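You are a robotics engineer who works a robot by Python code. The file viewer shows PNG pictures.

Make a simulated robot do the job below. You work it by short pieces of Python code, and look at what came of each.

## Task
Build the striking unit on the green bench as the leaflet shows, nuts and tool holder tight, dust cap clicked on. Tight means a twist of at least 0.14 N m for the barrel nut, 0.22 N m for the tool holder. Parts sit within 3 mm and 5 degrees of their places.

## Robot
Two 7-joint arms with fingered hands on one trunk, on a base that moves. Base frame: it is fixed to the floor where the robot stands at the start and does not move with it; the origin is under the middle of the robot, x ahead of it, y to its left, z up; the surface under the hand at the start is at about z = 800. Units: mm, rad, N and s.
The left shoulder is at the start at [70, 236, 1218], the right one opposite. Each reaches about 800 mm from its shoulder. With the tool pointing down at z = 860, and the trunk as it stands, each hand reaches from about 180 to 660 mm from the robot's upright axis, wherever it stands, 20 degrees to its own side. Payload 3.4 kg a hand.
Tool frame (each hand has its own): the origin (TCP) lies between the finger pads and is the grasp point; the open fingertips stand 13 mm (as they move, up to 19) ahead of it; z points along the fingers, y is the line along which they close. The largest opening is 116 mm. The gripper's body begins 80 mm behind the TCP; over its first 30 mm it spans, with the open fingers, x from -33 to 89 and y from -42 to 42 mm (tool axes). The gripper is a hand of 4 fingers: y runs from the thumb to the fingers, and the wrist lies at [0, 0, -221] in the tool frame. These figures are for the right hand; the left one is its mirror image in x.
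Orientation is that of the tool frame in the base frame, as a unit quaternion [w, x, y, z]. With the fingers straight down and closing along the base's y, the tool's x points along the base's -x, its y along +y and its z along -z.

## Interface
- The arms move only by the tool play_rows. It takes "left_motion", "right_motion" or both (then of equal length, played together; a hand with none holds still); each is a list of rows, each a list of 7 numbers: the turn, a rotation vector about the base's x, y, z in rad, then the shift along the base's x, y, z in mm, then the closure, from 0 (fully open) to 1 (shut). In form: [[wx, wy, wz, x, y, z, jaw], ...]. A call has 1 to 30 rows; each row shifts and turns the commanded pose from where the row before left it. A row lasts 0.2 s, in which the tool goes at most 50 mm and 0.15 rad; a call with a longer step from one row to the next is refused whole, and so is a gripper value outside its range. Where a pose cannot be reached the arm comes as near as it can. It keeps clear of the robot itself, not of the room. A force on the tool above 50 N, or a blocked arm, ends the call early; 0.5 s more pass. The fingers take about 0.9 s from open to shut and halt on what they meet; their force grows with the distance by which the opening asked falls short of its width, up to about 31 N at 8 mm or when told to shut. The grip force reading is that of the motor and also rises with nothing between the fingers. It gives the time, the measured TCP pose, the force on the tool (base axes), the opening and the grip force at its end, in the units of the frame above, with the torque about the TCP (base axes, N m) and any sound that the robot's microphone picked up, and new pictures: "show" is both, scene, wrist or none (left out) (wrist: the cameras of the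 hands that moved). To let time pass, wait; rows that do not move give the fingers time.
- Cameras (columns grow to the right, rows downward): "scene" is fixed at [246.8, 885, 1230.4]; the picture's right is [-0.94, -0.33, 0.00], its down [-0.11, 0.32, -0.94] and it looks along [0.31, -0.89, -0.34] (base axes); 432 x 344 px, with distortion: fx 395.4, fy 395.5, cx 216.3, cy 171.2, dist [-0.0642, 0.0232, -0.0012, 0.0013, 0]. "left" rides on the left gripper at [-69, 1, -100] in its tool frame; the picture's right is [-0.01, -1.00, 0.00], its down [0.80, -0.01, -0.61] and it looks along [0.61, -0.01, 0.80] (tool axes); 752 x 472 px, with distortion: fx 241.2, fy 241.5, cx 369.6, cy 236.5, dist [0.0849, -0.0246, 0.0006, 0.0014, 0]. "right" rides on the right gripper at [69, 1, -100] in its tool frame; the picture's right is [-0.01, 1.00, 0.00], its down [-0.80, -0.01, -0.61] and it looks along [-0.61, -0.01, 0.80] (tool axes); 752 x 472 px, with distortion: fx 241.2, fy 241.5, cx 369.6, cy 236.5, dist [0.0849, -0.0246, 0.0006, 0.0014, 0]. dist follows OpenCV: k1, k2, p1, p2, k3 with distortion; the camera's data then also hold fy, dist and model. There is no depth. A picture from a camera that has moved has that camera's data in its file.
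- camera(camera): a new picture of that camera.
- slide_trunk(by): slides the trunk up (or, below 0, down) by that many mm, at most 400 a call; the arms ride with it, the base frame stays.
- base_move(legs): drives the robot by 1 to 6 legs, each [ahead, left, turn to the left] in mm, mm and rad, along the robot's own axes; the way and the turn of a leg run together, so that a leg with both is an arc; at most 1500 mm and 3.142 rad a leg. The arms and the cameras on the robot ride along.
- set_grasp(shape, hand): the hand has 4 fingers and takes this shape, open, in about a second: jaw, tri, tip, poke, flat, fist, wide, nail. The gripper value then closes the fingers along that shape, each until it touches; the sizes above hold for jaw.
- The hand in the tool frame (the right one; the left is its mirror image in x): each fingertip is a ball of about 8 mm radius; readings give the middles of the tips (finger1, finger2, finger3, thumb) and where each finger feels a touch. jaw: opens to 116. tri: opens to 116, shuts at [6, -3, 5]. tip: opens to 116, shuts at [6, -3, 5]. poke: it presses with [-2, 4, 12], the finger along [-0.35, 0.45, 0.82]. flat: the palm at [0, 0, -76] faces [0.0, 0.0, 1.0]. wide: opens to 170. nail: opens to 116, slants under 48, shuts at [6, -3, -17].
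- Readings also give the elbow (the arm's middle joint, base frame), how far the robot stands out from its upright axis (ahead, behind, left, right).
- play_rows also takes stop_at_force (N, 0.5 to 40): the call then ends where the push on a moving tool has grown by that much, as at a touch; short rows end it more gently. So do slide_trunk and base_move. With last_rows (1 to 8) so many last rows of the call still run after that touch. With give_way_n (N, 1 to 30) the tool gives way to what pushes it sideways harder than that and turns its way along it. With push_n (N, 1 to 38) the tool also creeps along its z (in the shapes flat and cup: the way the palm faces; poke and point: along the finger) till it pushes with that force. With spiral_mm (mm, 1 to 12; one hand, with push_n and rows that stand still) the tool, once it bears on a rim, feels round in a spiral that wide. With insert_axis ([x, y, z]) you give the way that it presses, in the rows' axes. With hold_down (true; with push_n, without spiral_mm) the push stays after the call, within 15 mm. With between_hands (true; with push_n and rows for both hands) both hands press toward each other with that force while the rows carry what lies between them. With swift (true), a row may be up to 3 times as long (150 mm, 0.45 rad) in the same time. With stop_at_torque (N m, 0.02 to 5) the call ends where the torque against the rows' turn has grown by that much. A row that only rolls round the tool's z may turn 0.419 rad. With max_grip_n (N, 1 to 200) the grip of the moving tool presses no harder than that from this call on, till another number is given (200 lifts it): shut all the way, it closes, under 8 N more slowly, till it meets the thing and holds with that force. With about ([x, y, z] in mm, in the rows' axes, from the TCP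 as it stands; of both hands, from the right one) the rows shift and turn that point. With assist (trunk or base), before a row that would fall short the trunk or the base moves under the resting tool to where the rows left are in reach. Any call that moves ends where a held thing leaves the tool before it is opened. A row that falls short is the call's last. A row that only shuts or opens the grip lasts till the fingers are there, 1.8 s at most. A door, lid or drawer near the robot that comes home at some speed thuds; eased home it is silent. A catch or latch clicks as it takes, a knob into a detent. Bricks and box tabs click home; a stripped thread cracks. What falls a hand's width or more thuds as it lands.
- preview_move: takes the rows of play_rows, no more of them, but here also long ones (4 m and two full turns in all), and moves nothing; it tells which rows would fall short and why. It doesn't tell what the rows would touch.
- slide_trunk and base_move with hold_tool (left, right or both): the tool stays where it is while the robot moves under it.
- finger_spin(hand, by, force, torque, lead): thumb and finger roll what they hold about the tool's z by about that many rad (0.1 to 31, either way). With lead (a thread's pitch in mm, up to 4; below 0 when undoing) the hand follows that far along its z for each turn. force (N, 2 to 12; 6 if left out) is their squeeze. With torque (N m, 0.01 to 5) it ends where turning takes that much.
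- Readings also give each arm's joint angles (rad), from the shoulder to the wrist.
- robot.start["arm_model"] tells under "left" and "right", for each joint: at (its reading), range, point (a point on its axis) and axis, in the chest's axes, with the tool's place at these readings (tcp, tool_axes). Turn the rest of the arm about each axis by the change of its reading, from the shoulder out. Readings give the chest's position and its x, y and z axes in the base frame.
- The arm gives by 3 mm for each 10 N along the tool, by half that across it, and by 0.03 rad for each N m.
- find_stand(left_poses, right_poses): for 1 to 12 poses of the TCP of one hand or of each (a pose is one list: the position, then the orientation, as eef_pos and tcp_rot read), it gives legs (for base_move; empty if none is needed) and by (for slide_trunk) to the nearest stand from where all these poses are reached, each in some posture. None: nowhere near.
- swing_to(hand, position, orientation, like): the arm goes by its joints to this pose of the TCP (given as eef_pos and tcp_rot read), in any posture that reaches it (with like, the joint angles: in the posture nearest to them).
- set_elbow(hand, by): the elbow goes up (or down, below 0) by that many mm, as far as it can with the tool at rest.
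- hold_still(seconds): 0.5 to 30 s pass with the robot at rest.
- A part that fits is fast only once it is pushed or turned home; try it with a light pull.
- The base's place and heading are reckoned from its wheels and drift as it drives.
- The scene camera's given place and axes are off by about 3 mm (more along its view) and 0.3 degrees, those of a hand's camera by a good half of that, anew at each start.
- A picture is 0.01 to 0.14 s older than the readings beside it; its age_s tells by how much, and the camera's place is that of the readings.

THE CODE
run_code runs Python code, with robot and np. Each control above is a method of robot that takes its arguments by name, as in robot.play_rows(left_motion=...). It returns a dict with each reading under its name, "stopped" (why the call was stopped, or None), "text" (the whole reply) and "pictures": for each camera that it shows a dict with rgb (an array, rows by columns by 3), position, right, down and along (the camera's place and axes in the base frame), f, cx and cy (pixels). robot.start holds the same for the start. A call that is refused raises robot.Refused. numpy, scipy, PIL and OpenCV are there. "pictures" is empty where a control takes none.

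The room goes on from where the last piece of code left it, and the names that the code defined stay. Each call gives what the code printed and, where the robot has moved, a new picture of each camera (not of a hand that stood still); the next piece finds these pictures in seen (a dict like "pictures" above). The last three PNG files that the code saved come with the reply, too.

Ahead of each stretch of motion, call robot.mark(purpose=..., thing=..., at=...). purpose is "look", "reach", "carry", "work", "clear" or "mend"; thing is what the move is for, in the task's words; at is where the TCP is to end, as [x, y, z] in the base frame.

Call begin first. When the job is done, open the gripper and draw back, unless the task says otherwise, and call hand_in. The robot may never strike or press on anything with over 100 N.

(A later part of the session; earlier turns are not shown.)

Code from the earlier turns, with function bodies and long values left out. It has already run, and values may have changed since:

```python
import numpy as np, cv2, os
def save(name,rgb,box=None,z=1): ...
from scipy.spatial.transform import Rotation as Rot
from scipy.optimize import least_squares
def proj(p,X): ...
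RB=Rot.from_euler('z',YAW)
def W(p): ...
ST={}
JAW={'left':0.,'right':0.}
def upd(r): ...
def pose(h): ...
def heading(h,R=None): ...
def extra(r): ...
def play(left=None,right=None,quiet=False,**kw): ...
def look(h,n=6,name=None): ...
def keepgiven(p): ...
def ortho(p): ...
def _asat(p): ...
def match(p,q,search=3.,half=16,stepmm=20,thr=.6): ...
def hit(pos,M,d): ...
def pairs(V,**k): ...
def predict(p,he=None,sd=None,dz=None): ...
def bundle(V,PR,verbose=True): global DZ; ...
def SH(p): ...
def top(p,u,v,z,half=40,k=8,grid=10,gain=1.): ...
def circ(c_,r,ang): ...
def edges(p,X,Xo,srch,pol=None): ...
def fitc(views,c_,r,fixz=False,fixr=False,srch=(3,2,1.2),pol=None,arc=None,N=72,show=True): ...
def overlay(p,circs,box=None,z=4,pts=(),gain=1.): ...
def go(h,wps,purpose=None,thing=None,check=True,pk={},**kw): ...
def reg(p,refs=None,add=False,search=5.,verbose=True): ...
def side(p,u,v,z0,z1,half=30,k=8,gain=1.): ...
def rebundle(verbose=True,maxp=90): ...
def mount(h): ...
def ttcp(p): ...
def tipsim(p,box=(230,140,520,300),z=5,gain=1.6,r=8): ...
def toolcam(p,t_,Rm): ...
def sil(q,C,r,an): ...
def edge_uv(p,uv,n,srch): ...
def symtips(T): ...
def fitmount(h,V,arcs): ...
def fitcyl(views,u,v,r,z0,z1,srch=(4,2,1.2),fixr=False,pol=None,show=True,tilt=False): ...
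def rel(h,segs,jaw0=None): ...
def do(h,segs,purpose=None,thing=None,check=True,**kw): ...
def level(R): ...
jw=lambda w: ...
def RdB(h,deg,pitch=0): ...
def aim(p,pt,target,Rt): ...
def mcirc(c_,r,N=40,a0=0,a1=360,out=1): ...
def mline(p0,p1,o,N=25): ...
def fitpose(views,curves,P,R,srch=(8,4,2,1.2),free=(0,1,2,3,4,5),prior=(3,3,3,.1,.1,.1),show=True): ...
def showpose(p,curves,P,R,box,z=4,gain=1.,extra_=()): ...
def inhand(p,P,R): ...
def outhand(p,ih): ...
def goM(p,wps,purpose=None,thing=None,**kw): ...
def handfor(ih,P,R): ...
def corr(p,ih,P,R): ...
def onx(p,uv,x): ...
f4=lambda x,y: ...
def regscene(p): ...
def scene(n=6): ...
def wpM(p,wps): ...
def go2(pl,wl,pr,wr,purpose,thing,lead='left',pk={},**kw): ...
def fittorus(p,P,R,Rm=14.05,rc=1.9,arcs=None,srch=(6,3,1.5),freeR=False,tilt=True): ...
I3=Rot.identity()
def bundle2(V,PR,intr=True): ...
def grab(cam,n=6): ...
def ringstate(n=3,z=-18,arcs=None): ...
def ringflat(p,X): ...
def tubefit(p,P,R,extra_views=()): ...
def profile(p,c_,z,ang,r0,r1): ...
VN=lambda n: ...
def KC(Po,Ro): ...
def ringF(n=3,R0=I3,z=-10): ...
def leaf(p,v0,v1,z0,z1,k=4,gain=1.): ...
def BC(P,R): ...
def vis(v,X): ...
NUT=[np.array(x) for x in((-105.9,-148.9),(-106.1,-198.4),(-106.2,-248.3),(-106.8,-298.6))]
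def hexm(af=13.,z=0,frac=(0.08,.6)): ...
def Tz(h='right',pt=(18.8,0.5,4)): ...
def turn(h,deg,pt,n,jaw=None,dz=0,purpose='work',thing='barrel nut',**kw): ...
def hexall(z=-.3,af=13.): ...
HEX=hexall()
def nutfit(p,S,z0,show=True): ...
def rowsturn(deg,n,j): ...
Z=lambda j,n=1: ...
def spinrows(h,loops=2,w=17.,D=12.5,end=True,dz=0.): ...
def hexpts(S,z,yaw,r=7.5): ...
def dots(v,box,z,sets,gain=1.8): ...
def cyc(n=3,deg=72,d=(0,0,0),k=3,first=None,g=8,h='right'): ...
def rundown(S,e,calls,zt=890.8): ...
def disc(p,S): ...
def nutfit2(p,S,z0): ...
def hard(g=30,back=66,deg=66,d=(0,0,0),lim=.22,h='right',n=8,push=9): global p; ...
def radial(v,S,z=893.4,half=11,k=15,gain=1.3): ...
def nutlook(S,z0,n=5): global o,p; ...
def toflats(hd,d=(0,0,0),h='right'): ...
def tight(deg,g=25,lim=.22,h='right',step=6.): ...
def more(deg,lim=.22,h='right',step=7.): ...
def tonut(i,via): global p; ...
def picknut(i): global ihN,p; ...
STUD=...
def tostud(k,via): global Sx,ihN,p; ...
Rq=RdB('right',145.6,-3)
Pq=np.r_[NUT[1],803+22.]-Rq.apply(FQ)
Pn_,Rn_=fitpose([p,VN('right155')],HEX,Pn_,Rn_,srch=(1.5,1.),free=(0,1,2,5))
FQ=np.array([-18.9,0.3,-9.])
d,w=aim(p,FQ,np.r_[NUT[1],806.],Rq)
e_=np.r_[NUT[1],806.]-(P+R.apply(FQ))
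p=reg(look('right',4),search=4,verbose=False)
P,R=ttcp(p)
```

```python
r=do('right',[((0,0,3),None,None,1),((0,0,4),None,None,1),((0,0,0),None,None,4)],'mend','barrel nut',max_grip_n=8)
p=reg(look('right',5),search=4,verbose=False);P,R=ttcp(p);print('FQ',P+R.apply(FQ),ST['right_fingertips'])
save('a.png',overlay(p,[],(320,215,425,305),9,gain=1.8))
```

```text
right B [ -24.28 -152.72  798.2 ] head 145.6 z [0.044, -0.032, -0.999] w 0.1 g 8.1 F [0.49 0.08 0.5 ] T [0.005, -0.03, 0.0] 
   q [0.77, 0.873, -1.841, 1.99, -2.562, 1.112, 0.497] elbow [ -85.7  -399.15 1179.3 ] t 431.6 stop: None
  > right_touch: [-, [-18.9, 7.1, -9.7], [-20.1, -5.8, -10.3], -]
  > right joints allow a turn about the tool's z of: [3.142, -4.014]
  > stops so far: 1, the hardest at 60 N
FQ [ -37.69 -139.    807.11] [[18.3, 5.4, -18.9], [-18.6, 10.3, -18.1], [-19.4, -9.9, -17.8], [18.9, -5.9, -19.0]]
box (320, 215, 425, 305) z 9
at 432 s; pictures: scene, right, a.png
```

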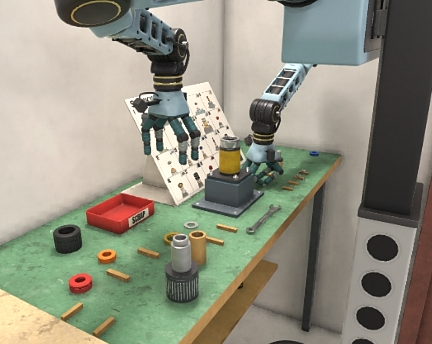

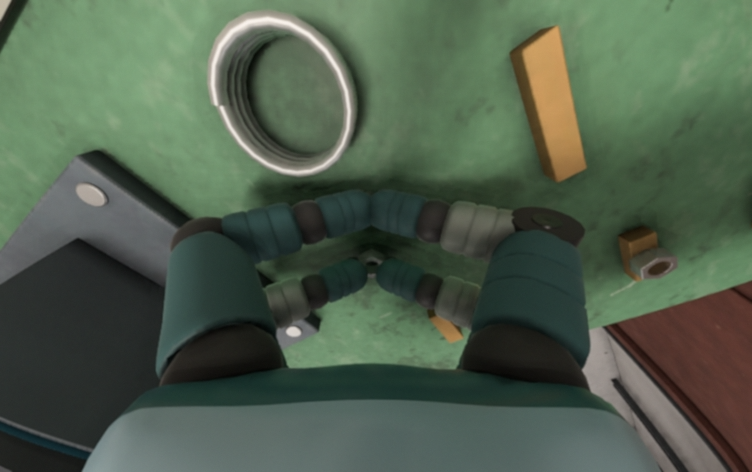

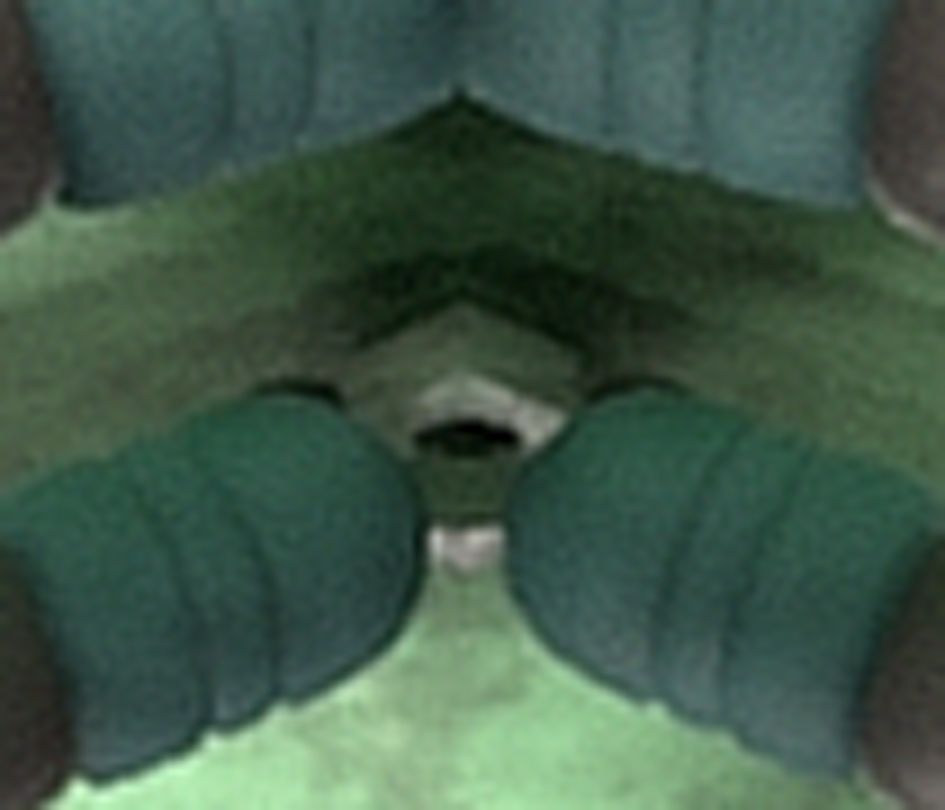

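```python
def hexside(z,c0):
    Rc_=13/np.sqrt(3);out=[]
    for sg in(1,-1):
        a0,a1=np.radians(c0),np.radians(c0+60*sg);A=np.array([np.cos(a0),np.sin(a0),0])*Rc_;Bq=np.array([np.cos(a1),np.sin(a1),0])*Rc_;n=(A+Bq)/np.linalg.norm(A+Bq)
        out.append((mline(A+(Bq-A)*.1+[0,0,z],A+(Bq-A)*.85+[0,0,z],n,8),None))
    return out
ihN=(np.array([-19.2,0.3,-13.3]),None);pF0=p
S=STUD['A'];Rs_=RdB('right',140,-3);Ph=np.r_[S+7*np.array([.707,-.707]),910.]-Rs_.apply(ihN[0]);P,R=ttcp(p);print(Ph)
r=goM(p,[(P+[2,0,35],R),((18,-122,885),R),((56,-78,900),Rs_),(Ph,Rs_)],'carry','barrel nut',pk=dict(step=26.,smooth=18.))
do('right',[((0,0,0),None,None,1)],quiet=True)
p=reg(look('right',6),search=8);pl=reg(look('left',4),search=4);P,R=ttcp(p);print('nut',P+R.apply(ihN[0]),ST['right_fingertips'])
save('a.png',overlay(p,[(*S,893.4,3.2),(*S,883,4.5)],(320,205,425,305),9,gain=1.8))
save('b.png',side(pl,*S,870,940,half=40,k=12,gain=1.7))
```

```text
[ 58.96 -52.11 897.72]
right B [ 56.11 -54.56 895.7 ] head 140.3 z [0.047, -0.032, -0.998] w 0.1 g 8.2 F [-0.16  0.38 -1.1 ] T [0.025, 0.034, 0.01] 
   q [0.967, 0.599, -1.649, 1.96, -2.253, 1.419, 0.572] elbow [ -18.46 -338.16 1188.6 ] t 434.4 stop: None
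  > right_touch: [-, [-20.3, 7.0, -9.7], [-19.9, -6.3, -10.7], -]
  > right joints allow a turn about the tool's z of: [2.967, -3.84]
  > stops so far: 1, the hardest at 60 N
  > right_touch: [-, [-20.0, 7.3, -10.2], [-20.0, -5.7, -10.4], -]
  > right joints allow a turn about the tool's z of: [2.967, -3.84]
  > stops so far: 1, the hardest at 60 N
right163 reg n 441 corr [3.72 1.6  0.42] [-0.32 -1.17  0.38] med 0.25
left164 reg n 1017 corr [ 0.18 -1.67 -1.58] [-0.85  1.54 -2.29] med 0.26
nut [ 41.12 -39.2  909.46] [[18.3, 5.4, -18.9], [-18.6, 10.3, -18.1], [-19.4, -9.9, -17.8], [18.9, -5.9, -19.0]]
box (320, 205, 425, 305) z 9
at 435 s; pictures: scene, right, a.png, b.png
```

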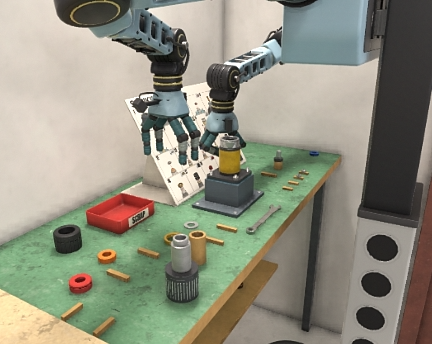

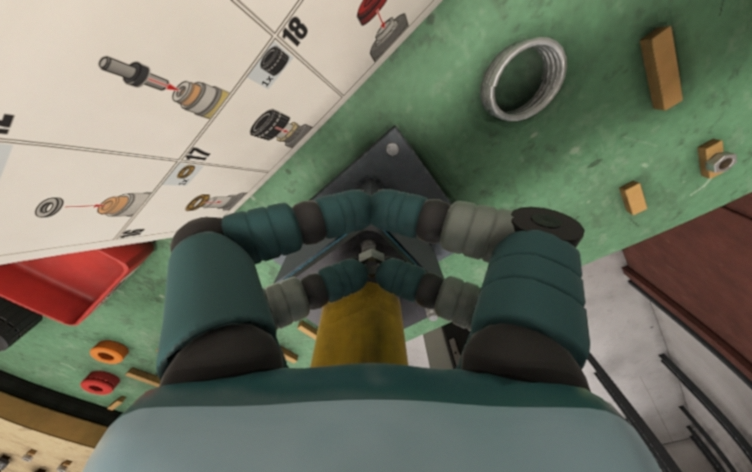

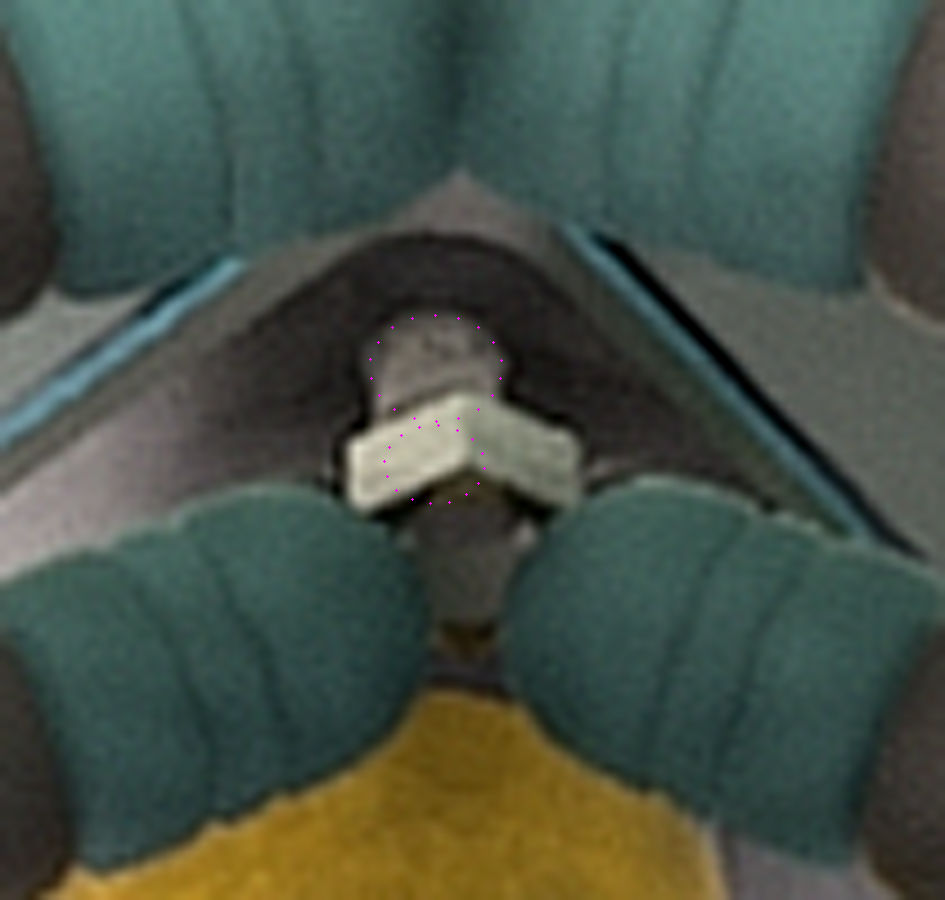

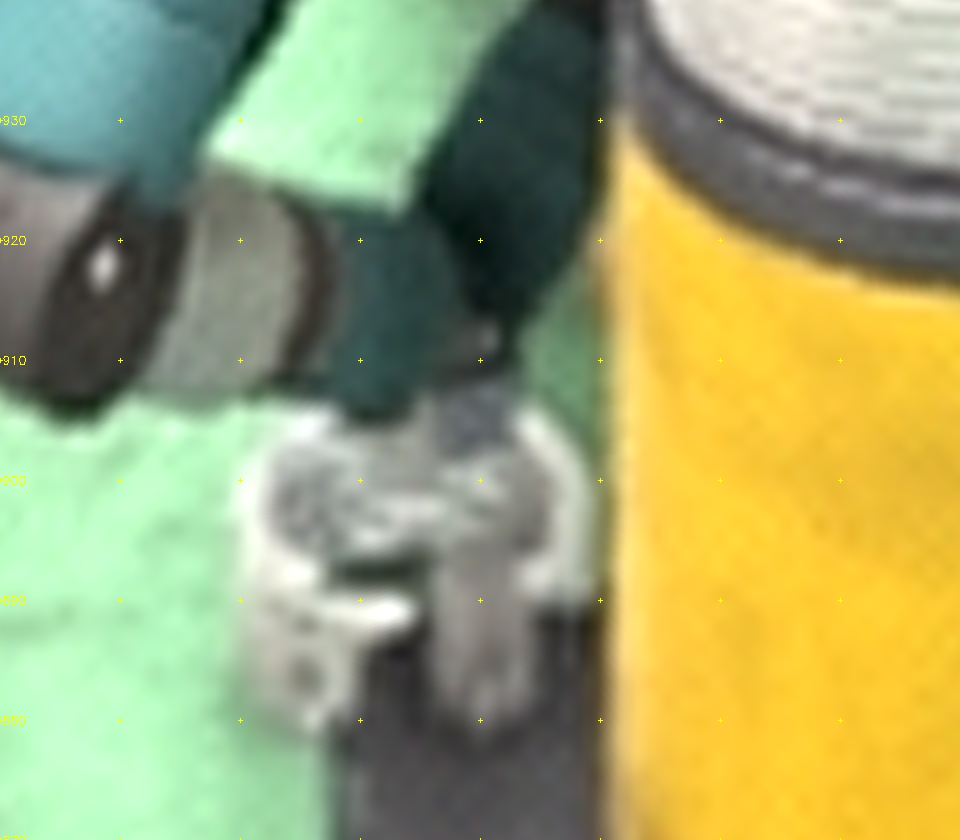

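```python
def cornerfit(v,uvs,org,zoom,fixx=None):
    P,R=ttcp(v);Rc_=13/np.sqrt(3);M=np.array([[Rc_,0,6.5],[Rc_,0,.6],[Rc_/2,-6.5,6.5],[Rc_/2,6.5,6.5],[-Rc_,0,.3]]);U=np.array(org)+(np.array(uvs)+.5)/zoom-.5
    f=lambda x:np.r_[(proj(v,W(P+R.apply(x[:3]+Rot.from_rotvec([0,x[3],x[4]]).apply(M))))-U).ravel(),(x[0]-fixx)*3 if fixx else 0,x[3]*3]
    rr=least_squares(f,[-19,0,-13,0,0]);print(rr.x[:3],np.degrees(rr.x[3:]),rr.fun.round(1));return rr.x
pre=VN('right161')
x0=cornerfit(pre,[(465,347),(465,420),(348,398),(584,400),(472,620)],(320,215),9)
print('true on bench',inhand(pre,np.r_[NUT[1]+[-.55,-.55],809.6],I3)[0])
x1=cornerfit(p,[(466,393),(470,468),(348,440),(582,445),(468,664)],(320,205),9)
x2=cornerfit(p,[(466,393),(470,468),(348,440),(582,445),(468,664)],(320,205),9,fixx=-19.1)
x3=cornerfit(pF0,[(462,300),(465,378),(345,350),(584,352),(468,574)],(320,215),9,fixx=-19.1)
```

```text
[-17.31   0.52 -18.61] [-0.32 -0.67] [ 0.  -0.   0.1  0.1  0.2  0.2 -0.1 -0.4 -0.2  0.1  0.  -0. ]
true on bench [-18.88   1.86 -16.71]
[-15.39   0.47 -17.14] [1.88 0.65] [ 0.1 -0.1 -0.2 -0.   0.2  0.3  0.2 -0.2 -0.3 -0.   0.   0.1]
[-19.06   0.48 -13.1 ] [0.14 0.67] [ 0.1  0.3 -0.2 -0.3  0.8  0.6 -0.4  0.1 -0.2 -0.6  0.1  0. ]
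[-19.04   0.41 -13.02] [ 0.3  -0.24] [ 0.2  0.6 -0.1 -0.4  0.9  0.6 -0.9  0.1 -0.2 -0.7  0.2  0. ]
at 435 s; pictures: none, as the robot has not moved
```

```python
ihN=(np.array([-18.9,0.45,-13.3]),None)
d,w=aim(p,ihN[0],np.r_[S,893.4+6.5+1.5],Rs_);print(d)
r=do('right',[(d,w,None,2),((0,0,0),None,None,2)],'carry','barrel nut')
p=reg(look('right',6),search=4);pl=reg(look('left',8),search=4);P,R=ttcp(p);X=P+R.apply(ihN[0]);print('nut',X,ST['right_fingertips'])
sets=[(hexpts(X,X[2],140),(255,0,255)),(hexpts(X,X[2]-6.5,140),(255,255,0)),(circ(np.r_[S,883],4.4,np.linspace(0,6.28,24)),(0,255,255))]
save('a.png',dots(p,(340,230,402,290),14,sets))
U=proj(pl,W(np.r_[S,895]));bx=(int(U[0]-18),int(U[1]-16),int(U[0]+18),int(U[1]+16))
save('b.png',dots(pl,bx,24,sets,gain=1.6)[::-1,::-1])
```

```text
[-2.79  4.8  -8.15]
right B [ 53.77 -49.47 888.4 ] head 139.9 z [0.041, -0.026, -0.999] w 0.1 g 7.6 F [-0.12 -0.53 -0.1 ] T [0.018, 0.013, -0.01] 
   q [0.951, 0.588, -1.653, 1.941, -2.264, 1.403, 0.579] elbow [ -19.08 -331.17 1181.9 ] t 435.8 stop: None
  > right_touch: [-, [-20.1, 7.2, -10.4], [-20.2, -5.3, -10.3], -]
  > right joints allow a turn about the tool's z of: [2.967, -3.84]
  > stops so far: 1, the hardest at 60 N
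right165 reg n 418 corr [4.   2.11 0.04] [ 0.08 -0.53  0.87] med 0.28
left166 reg n 1025 corr [ 0.12 -1.59 -1.57] [-0.99  1.41 -2.17] med 0.25
nut [ 39.62 -35.5  902.81] [[18.3, 5.4, -18.9], [-18.6, 10.3, -18.1], [-19.4, -9.9, -17.8], [18.9, -5.9, -19.0]]
box (340, 230, 402, 290) z 14
box (369, 308, 405, 340) z 24
at 436 s; pictures: scene, right, a.png, b.png
```

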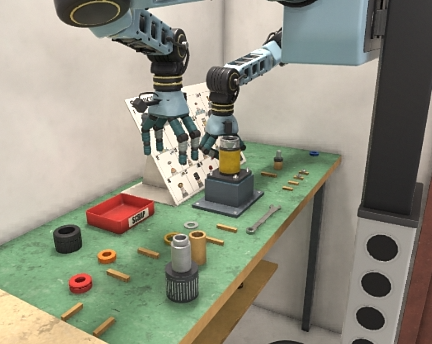

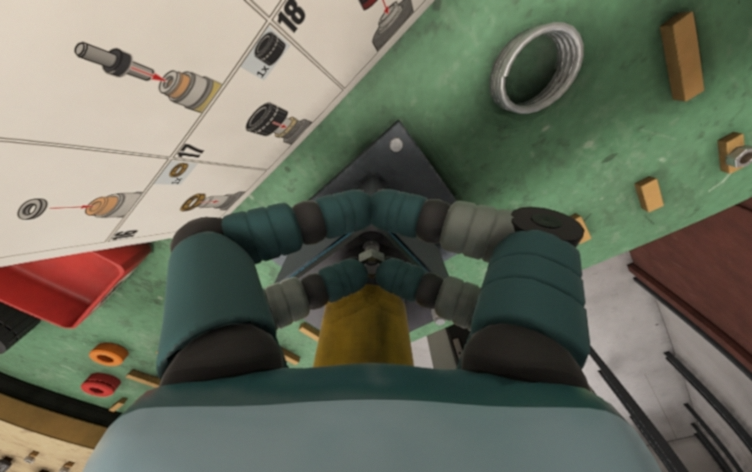

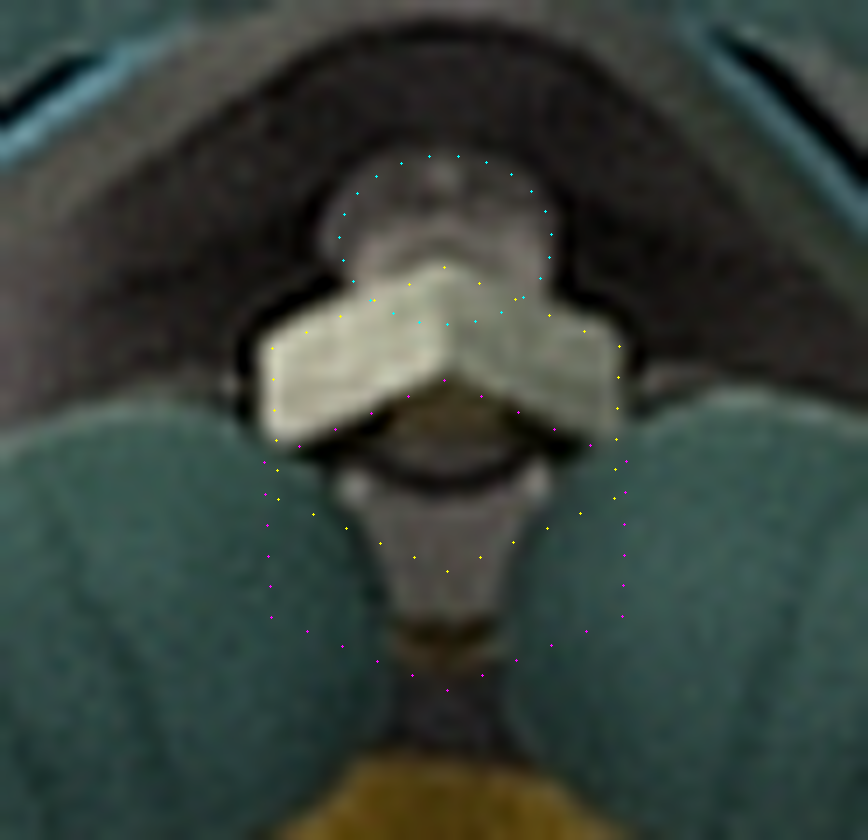

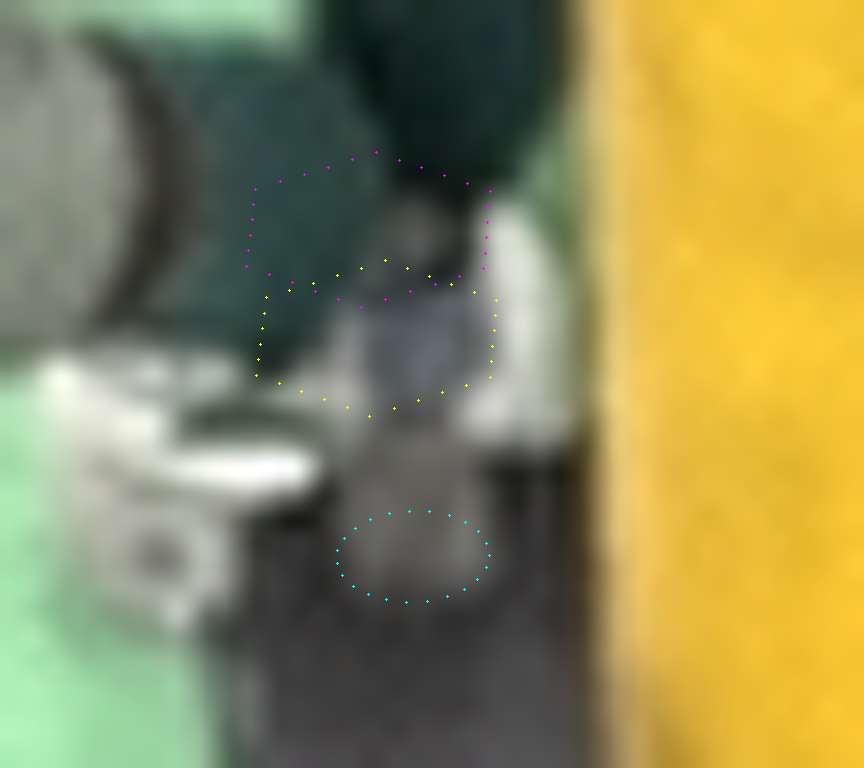

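```python
r=do('right',[((-1.0,0.85,-1.5),None,None,1),((0,0,0),None,None,1)],'carry','barrel nut',quiet=True)
r=do('right',[((0,0,-3),None,None,2),((0,0,0),None,None,6)],'carry','barrel nut',push_n=2.5,insert_axis=[0,0,-1]) if False else do('right',[((0,0,0),None,None,8)],'carry','barrel nut',push_n=3)
p=reg(look('right',6),search=4);P,R=ttcp(p);X=P+R.apply(ihN[0]);print('nut',X,ST['right_fingertips'])
sets=[(hexpts(X,X[2],140),(255,0,255)),(hexpts(X,X[2]-6.5,140),(255,255,0)),(circ(np.r_[S,883],4.4,np.linspace(0,6.28,24)),(0,255,255))]
save('a.png',dots(p,(340,230,402,290),14,sets))
```

```text
> right_touch: [-, [-19.8, 6.4, -10.3], [-20.2, -6.2, -9.9], -]
  > right joints allow a turn about the tool's z of: [2.967, -3.84]
  > stops so far: 1, the hardest at 60 N
right B [ 51.5  -48.62 881.2 ] head 139.9 z [0.041, -0.026, -0.999] w 0.1 g 7.7 F [-0.16  0.38  2.7 ] T [0.03, 0.066, -0.01] 
   q [0.939, 0.579, -1.662, 1.922, -2.276, 1.388, 0.578] elbow [ -18.36 -331.26 1182.5 ] t 438.1 stop: None
  > right_touch: [-, [-20.1, 7.0, -9.9], [-19.3, -6.0, -9.7], -]
  > right joints allow a turn about the tool's z of: [2.967, -4.014]
  > stops so far: 1, the hardest at 60 N
right167 reg n 357 corr [ 2.2  -0.28  0.78] [-0.49  0.34  0.36] med 0.25
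nut [ 38.75 -34.84 895.23] [[18.3, 5.4, -18.9], [-18.6, 10.3, -18.1], [-19.4, -9.9, -17.8], [18.9, -5.9, -19.0]]
box (340, 230, 402, 290) z 14
at 438 s; pictures: scene, right, a.png
```

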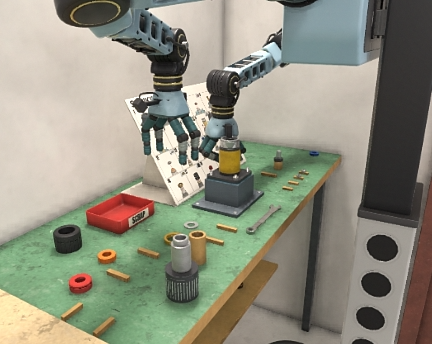

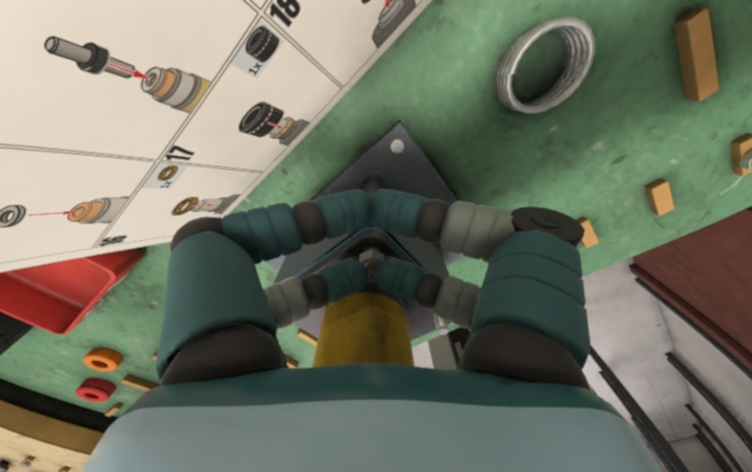

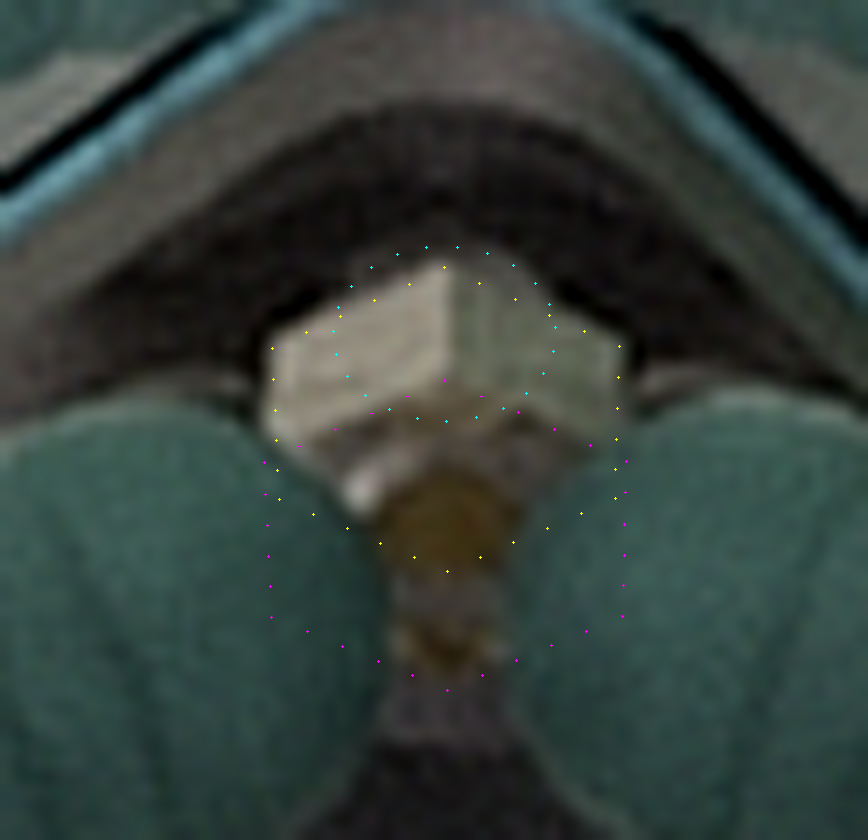

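```python
FA=np.array([-19.2,0.3,-10.]);jn=jw(14)
ab=pose('right')[1].apply(FA).tolist();robot.mark(purpose='work',thing='barrel nut',at=pose('right')[0].tolist())
r=play(right=rowsturn(105-heading('right'),5,1.)+Z(1.),about=ab,push_n=2.5)
def cycF(n=3,d=(0,0,0),g=8,deg=60,h='right'):
    """starts and ends shut at the end of a stroke"""
    rows=[]
    for i in range(n): rows+=Z(jn)+rowsturn(deg,3,jn)+Z(jn)+Z(1.)+rowsturn(-deg,3,1.)+Z(1.)
    for i in range(n): rows[10*i+2][3:6]=[float(x) for x in RB.apply(np.array(d)*[i==0,i==0,1/n])]
    ab=pose(h)[1].apply(FA).tolist();robot.mark(purpose='work',thing='barrel nut',at=pose(h)[0].tolist())
    r=play(**{h:rows},about=ab,max_grip_n=g,swift=True);print('Tz %.3f'%Tz(h,FA));return r
def lookF(S,n=5,z0=893):
    global p
    p=reg(look('right',n),search=4,verbose=False);P,R=ttcp(p);X=P+R.apply(FA);hd=heading('right');print('nails at',X,'off',S-X[:2],ST['right_fingertips'])
    save('a.png',dots(p,(340,230,402,290),12,[(hexpts(S,z0,hd),(255,0,255)),(hexpts(S,z0-6.5,hd),(255,255,0))]));return X
X=lookF(S,z0=893.9)
if np.abs(RB.inv().apply(ST['right_wrist_force'])).max()<5:
    r=cycF(1,d=(*(.6*(S-X[:2])),.6*(890.3-X[2])));X=lookF(S,z0=893.7)
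```

```text
right B [ 43.46 -55.89 881.9 ] head 105.0 z [0.018, -0.042, -0.999] w 0.1 g 7.8 F [-2.41 -2.62  0.9 ] T [0.059, 0.01, 0.04] 
   q [0.827, 0.595, -1.552, 1.939, -2.32, 1.471, 1.131] elbow [ -37.91 -335.02 1162.8 ] t 439.8 stop: None
  > right_touch: [-, [-20.5, 6.8, -10.3], [-18.3, -6.0, -9.6], -]
  > right joints allow a turn about the tool's z of: [2.269, -4.538]
  > stops so far: 1, the hardest at 60 N
nails at [ 38.88 -34.84 891.61] off [-0.28  0.22] [[18.3, 5.4, -18.9], [-18.6, 10.3, -18.1], [-19.6, -8.7, -19.2], [18.9, -5.9, -19.0]]
box (340, 230, 402, 290) z 12
right B [ 42.97 -55.97 881.5 ] head 105.0 z [0.017, -0.047, -0.999] w 0.8 g 7.8 F [-2.39 -0.89  4.6 ] T [0.112, 0.059, 0.09] 
   q [0.808, 0.592, -1.534, 1.937, -2.328, 1.482, 1.124] elbow [ -41.01 -336.53 1161.5 ] t 443.3 stop: None
  > right_touch: [-, [-21.2, 7.1, -9.8], [-17.7, -6.7, -10.0], -]
  > right joints allow a turn about the tool's z of: [2.269, -4.538]
  > stops so far: 1, the hardest at 60 N
Tz 0.040
nails at [ 38.42 -34.97 891.18] off [0.18 0.35] [[18.3, 5.4, -18.9], [-18.6, 10.3, -18.1], [-19.3, -10.0, -18.2], [18.9, -5.9, -19.0]]
box (340, 230, 402, 290) z 12
at 443 s; pictures: scene, right, a.png
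```

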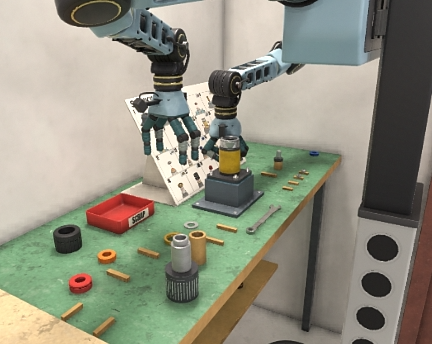

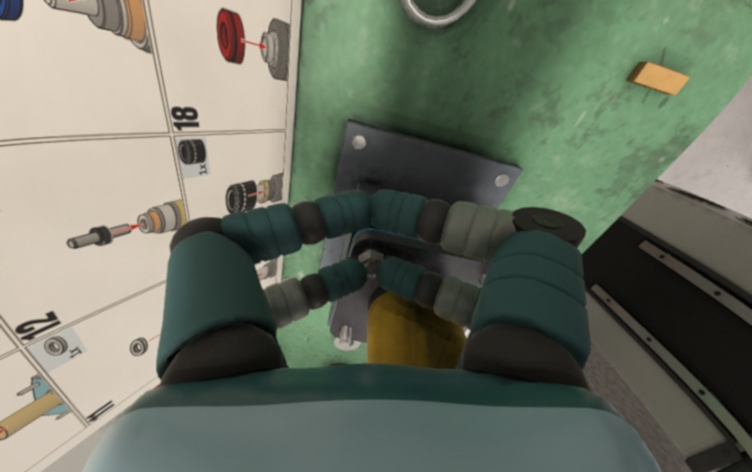

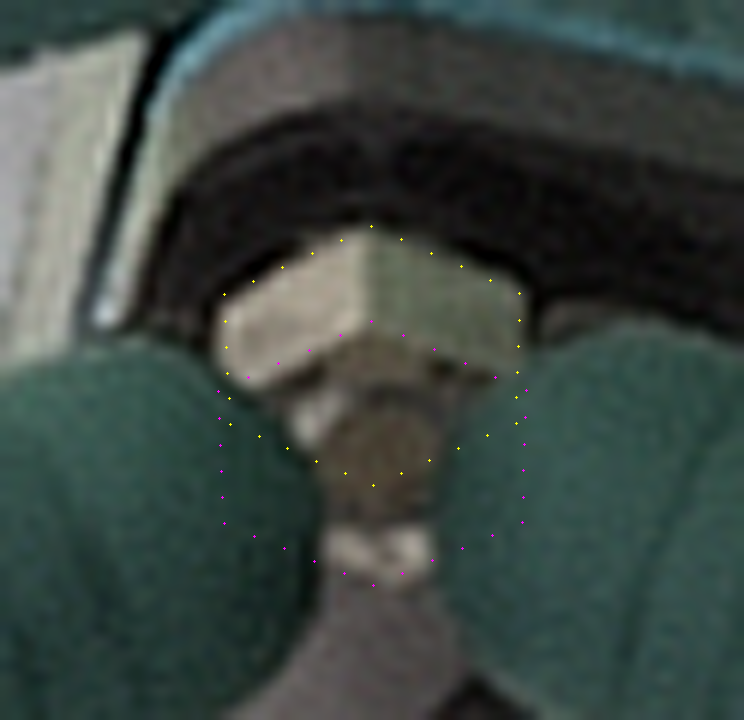

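```python
def nutz(S,z0,hd):
    g=cv2.GaussianBlur(SH(p).astype(np.float32).mean(2),(0,0),.5);sm=lambda X:cv2.remap(g,*[a.astype(np.float32)[None] for a in proj(p,W(X)).T],cv2.INTER_LINEAR)[0]
    cv=hexside(-6.4,180);Xe=np.concatenate([c[0][0] for c in cv]);best=[]
    for dy in np.arange(-15,26,1.):
        Y=Rot.from_euler('z',hd+dy,degrees=True).apply(Xe)
        for z in np.arange(z0-2,z0+2,.1): best.append((float((sm(np.r_[S,z+.7]+Y)-sm(np.r_[S,z-.7]+Y)).mean()),z,dy))
    b=max(best);print('nut top %.1f lag %.0f (edge %.0f)'%(b[1],b[2],b[0]));return b[1],b[2]
zn,lag=nutz(S,893.7,heading('right'))
def runF(S,X,zn,calls,zend=889.9):
    for i in range(calls):
        r=cycF(3,d=(*np.clip(.6*(S-X[:2]),-1,1),float(np.clip(zn-3.9-X[2],-1.2,.5))));F=RB.inv().apply(ST['right_wrist_force'])
        X=lookF(S,z0=zn-.5);z2,lag=nutz(S,zn-.5,heading('right'));zn=.5*(z2+zn-.5)
        if r['stopped'] or np.abs(F).max()>12 or abs(lag)>12 or zn<zend or abs(Tz('right',FA))>.1: break
    return X,zn
X,zn=runF(S,X,zn,4)
```

```text
nut top 893.5 lag 11 (edge 36)
right B [ 41.78 -56.16 880.1 ] head 104.8 z [0.017, -0.044, -0.999] w 1.4 g 8.2 F [-0.76 -0.93  5.1 ] T [0.132, 0.062, -0.02] 
   q [0.801, 0.592, -1.532, 1.934, -2.335, 1.48, 1.124] elbow [ -40.92 -335.2  1158.5 ] t 453.9 stop: None
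  > right_touch: [-, [-18.4, 7.7, -10.7], [-19.1, -5.8, -10.8], -]
  > right joints allow a turn about the tool's z of: [2.269, -4.538]
  > stops so far: 1, the hardest at 60 N
Tz -0.039
nails at [ 38.21 -34.49 890.22] off [ 0.39 -0.13] [[18.3, 5.4, -18.9], [-18.8, 9.8, -18.5], [-19.0, -10.2, -19.5], [18.9, -5.9, -19.0]]
box (340, 230, 402, 290) z 12
nut top 892.9 lag 3 (edge 32)
right B [ 41.97 -55.42 878.6 ] head 105.2 z [0.014, -0.045, -0.999] w 0.2 g 8.0 F [-1.03 -2.39  4.2 ] T [0.13, 0.011, 0.04] 
   q [0.798, 0.588, -1.525, 1.929, -2.335, 1.484, 1.115] elbow [ -43.12 -331.61 1155.1 ] t 464.2 stop: None
  > right_touch: [-, [-21.7, 6.4, -9.6], [-17.8, -6.6, -11.6], -]
  > right joints allow a turn about the tool's z of: [2.269, -4.538]
  > stops so far: 1, the hardest at 60 N
Tz 0.007
nails at [ 38.64 -34.19 889.57] off [-0.04 -0.43] [[18.8, 5.8, -17.9], [-19.1, 11.0, -18.1], [-19.0, -10.2, -19.5], [19.4, -5.3, -18.0]]
box (340, 230, 402, 290) z 12
nut top 892.7 lag 16 (edge 31)
at 464 s; pictures: scene, a.png
```

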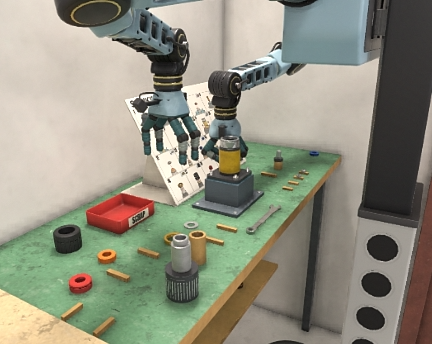

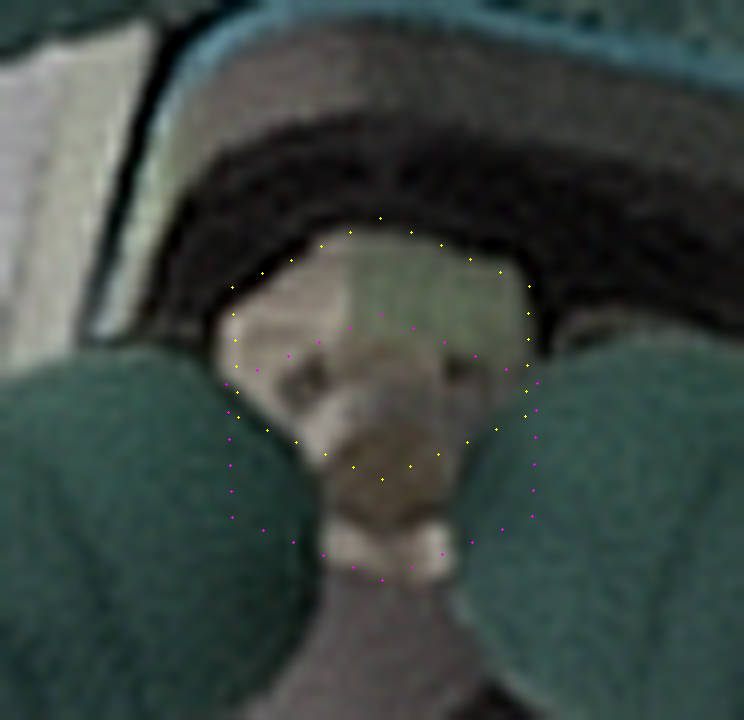

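```python
_extra=extra
def extra(r):
    for l in r['text'].split('\n'):
        if not l.startswith(('clock','left_','right_','trunk travel','robot x','stands out','chest ','right joints','left joints','stops so far: 1,')) or 'touch' in l or 'feel' in l: print('  >',l)
def runF(S,X,zn,calls,zend=889.9):
    for i in range(calls):
        r=cycF(3,d=(*np.clip(.6*(S-X[:2]),-1,1),float(np.clip(zn-3.5-X[2],-1.2,.5))));F=RB.inv().apply(ST['right_wrist_force'])
        X=lookF(S,z0=zn-.5);z2,lag=nutz(S,zn-.5,heading('right'));dz=zn-z2;zn=.5*(z2+zn-.45)
        if r['stopped'] or np.abs(F).max()>12 or dz<-.3 or zn<zend or abs(Tz('right',FA))>.1: break
    return X,zn
X,zn=runF(S,X,zn,4)
```

```text
right B [ 42.62 -55.72 877.4 ] head 105.0 z [0.017, -0.047, -0.999] w 1.6 g 8.2 F [-1.52 -1.26  4.3 ] T [0.12, 0.009, 0.06] 
   q [0.791, 0.59, -1.522, 1.929, -2.34, 1.484, 1.117] elbow [ -42.58 -334.96 1156.8 ] t 475.0 stop: None
  > right_touch: [-, [-22.5, 7.1, -10.3], [-18.8, -7.4, -12.1], -]
Tz 0.024
nails at [ 38.82 -35.28 888.18] off [-0.22  0.66] [[18.9, 6.1, -19.0], [-19.1, 11.0, -18.1], [-19.0, -10.2, -19.5], [18.8, -6.1, -18.8]]
box (340, 230, 402, 290) z 12
nut top 892.1 lag 16 (edge 30)
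right B [ 42.95 -55.87 876.7 ] head 104.8 z [0.013, -0.042, -0.999] w 1.5 g 8.1 F [-2.68 -0.94  4.1 ] T [0.077, 0.023, 0.07] 
   q [0.792, 0.59, -1.522, 1.927, -2.335, 1.478, 1.115] elbow [ -42.58 -334.96 1156.8 ] t 485.6 stop: None
  > right_touch: [-, [-21.3, 6.6, -11.0], [-17.7, -5.6, -10.7], -]
Tz 0.014
nails at [ 38.8  -34.09 888.55] off [-0.2  -0.53] [[18.9, 6.1, -19.0], [-18.8, 9.7, -17.7], [-18.8, -8.8, -19.1], [18.8, -6.1, -18.8]]
box (340, 230, 402, 290) z 12
nut top 891.7 lag 1 (edge 31)
right B [ 41.38 -58.05 877.7 ] head 104.8 z [0.013, -0.046, -0.999] w 1.1 g 8.1 F [-0.77 -3.37  5.1 ] T [0.14, 0.012, 0.07] 
   q [0.794, 0.588, -1.522, 1.927, -2.337, 1.485, 1.117] elbow [ -42.36 -334.42 1154.4 ] t 496.2 stop: None
  > right_touch: [-, [-20.7, 7.5, -10.9], [-21.5, -6.2, -10.7], -]
Tz 0.037
nails at [ 39.04 -35.59 887.92] off [-0.44  0.97] [[18.9, 6.1, -19.0], [-18.5, 11.1, -18.5], [-18.9, -10.0, -16.7], [18.8, -6.1, -18.8]]
box (340, 230, 402, 290) z 12
nut top 891.4 lag 25 (edge 27)
right B [ 43.   -55.56 878.8 ] head 105.2 z [0.015, -0.043, -0.999] w 0.0 g 8.1 F [ 1.08 -1.65  3.5 ] T [0.125, 0.04, 0.03] 
   q [0.792, 0.588, -1.52, 1.932, -2.342, 1.487, 1.114] elbow [ -41.84 -335.75 1156.3 ] t 506.8 stop: None
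  > right_touch: [-, [-21.8, 8.1, -10.8], [-17.8, -5.5, -9.8], -]
Tz 0.041
nails at [ 38.91 -33.89 888.75] off [-0.32 -0.73] [[18.9, 6.1, -19.0], [-19.2, 11.3, -17.7], [-18.9, -9.5, -18.0], [18.8, -6.1, -18.8]]
box (340, 230, 402, 290) z 12
nut top 890.8 lag 10 (edge 23)
at 507 s; pictures: scene, a.png
```

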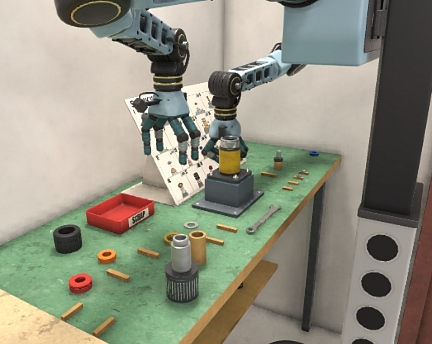

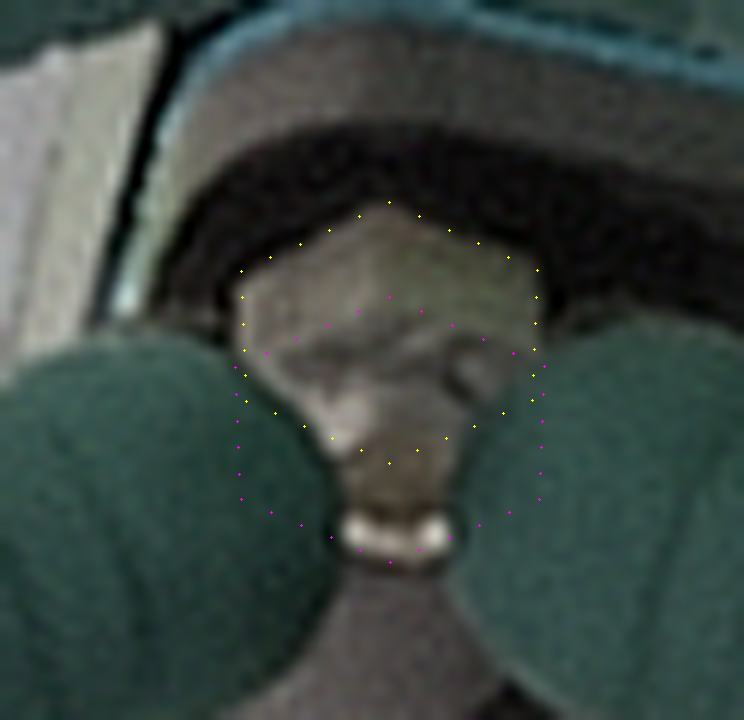

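```python
X,zn=runF(S,X,zn,3,zend=889.2)
```

```text
right B [ 43.2  -54.31 877.  ] head 105.0 z [0.017, -0.044, -0.999] w 0.6 g 7.8 F [-0.5 -1.3  5.5] T [0.153, 0.055, 0.02] 
   q [0.789, 0.59, -1.518, 1.93, -2.342, 1.482, 1.114] elbow [ -43.22 -334.76 1157.6 ] t 517.1 stop: None
  > right_touch: [-, [-18.5, 7.5, -9.6], [-19.7, -7.8, -10.1], -]
Tz 0.004
nails at [ 38.81 -34.05 888.18] off [-0.21 -0.57] [[18.6, 6.9, -18.2], [-19.2, 11.3, -17.7], [-19.0, -9.9, -17.4], [18.8, -6.1, -18.8]]
box (340, 230, 402, 290) z 12
nut top 890.1 lag 25 (edge 21)
right B [ 40.74 -53.49 875.8 ] head 104.8 z [0.015, -0.043, -0.999] w 1.4 g 8.0 F [0.83 1.75 3.3 ] T [0.076, 0.032, -0.02] 
   q [0.78, 0.586, -1.518, 1.927, -2.351, 1.48, 1.117] elbow [ -46.12 -333.1  1154.4 ] t 527.7 stop: None
  > right_touch: [-, [-19.0, 7.4, -11.1], [-18.2, -7.4, -11.1], -]
Tz 0.005
nails at [ 37.87 -32.74 885.87] off [ 0.73 -1.88] [[17.8, 6.6, -19.2], [-18.8, 10.1, -18.7], [-19.0, -11.1, -19.3], [19.3, -5.9, -18.1]]
box (340, 230, 402, 290) z 12
nut top 889.8 lag 19 (edge 23)
right B [ 39.84 -56.68 875.8 ] head 105.0 z [0.014, -0.045, -0.999] w 0.3 g 8.3 F [-2.62  1.2   4.3 ] T [0.082, -0.007, 0.04] 
   q [0.78, 0.592, -1.515, 1.929, -2.346, 1.484, 1.108] elbow [ -45.64 -335.46 1155.1 ] t 538.0 stop: None
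  > right_touch: [-, [-22.2, 5.9, -10.7], [-19.4, -8.2, -10.5], -]
Tz -0.003
nails at [ 37.53 -35.33 886.52] off [1.06 0.71] [[17.8, 6.6, -19.2], [-18.7, 8.9, -17.0], [-19.3, -11.2, -17.3], [19.2, -5.7, -18.8]]
box (340, 230, 402, 290) z 12
nut top 889.4 lag 13 (edge 20)
at 538 s; pictures: scene, a.png
```

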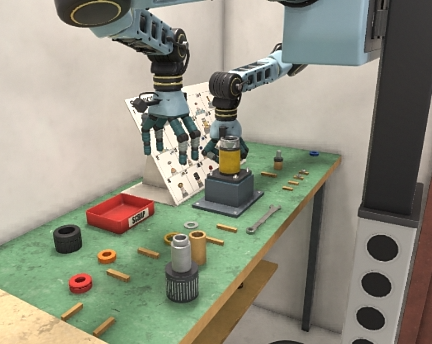

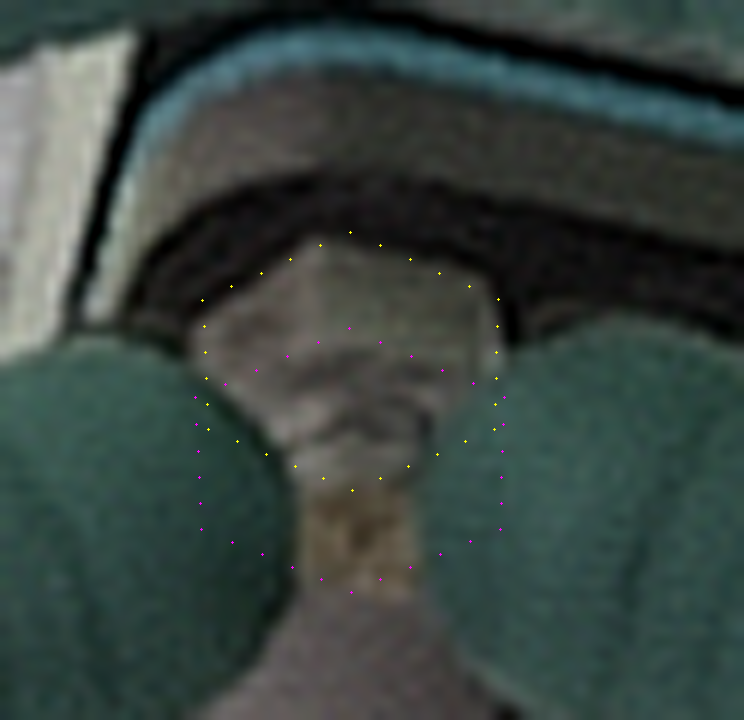

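```python
def firmF(S,hd0,deg,g=25,lim=.22,d=(0,0,0),h='right',step=6.):
    ab=pose(h)[1].apply(FA).tolist();dg=(hd0-heading(h)+180)%360-180;rows=Z(jn)+rowsturn(dg,3,jn)+Z(jn,2);rows[2][3:6]=[float(x) for x in RB.apply(d)]
    robot.mark(purpose='work',thing='barrel nut',at=pose(h)[0].tolist());play(**{h:rows},about=ab,swift=True,quiet=True)
    F=RB.inv().apply(ST[h+'_wrist_force'])
    if np.abs(F).max()>3: print('not free',F);return None
    ab=pose(h)[1].apply(FA).tolist()
    play(**{h:Z(1.,4)+rowsturn(-deg,int(np.ceil(deg/step)),1.)+Z(1.,4)},about=ab,max_grip_n=g,stop_at_torque=lim);t=Tz(h,FA);print('Tz %.3f'%t);return t
t=firmF(S,168,45,d=(*(.6*(S-X[:2])),0),lim=.2)
X=lookF(S,z0=889.2);z2,lag=nutz(S,889.2,heading('right'))
```

```text
right B [ 48.58 -53.75 875.6 ] head 123.3 z [0.024, -0.039, -0.999] w 0.0 g 24.9 F [-2.96 -1.09  4.2 ] T [0.049, 0.008, 0.09] 
   q [0.829, 0.586, -1.557, 1.915, -2.327, 1.452, 0.806] elbow [ -34.55 -334.48 1159.9 ] t 544.9 stop: None
  > right_touch: [-, [-21.9, 6.1, -10.0], [-19.1, -8.4, -10.2], -]
Tz 0.030
nails at [ 38.54 -36.16 886.65] off [0.06 1.54] [[19.6, 5.3, -18.9], [-19.2, 9.0, -17.0], [-19.3, -9.9, -17.9], [19.2, -4.7, -19.9]]
box (340, 230, 402, 290) z 12
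nut top 889.4 lag 10 (edge 18)
at 545 s; pictures: scene, right, a.png
```

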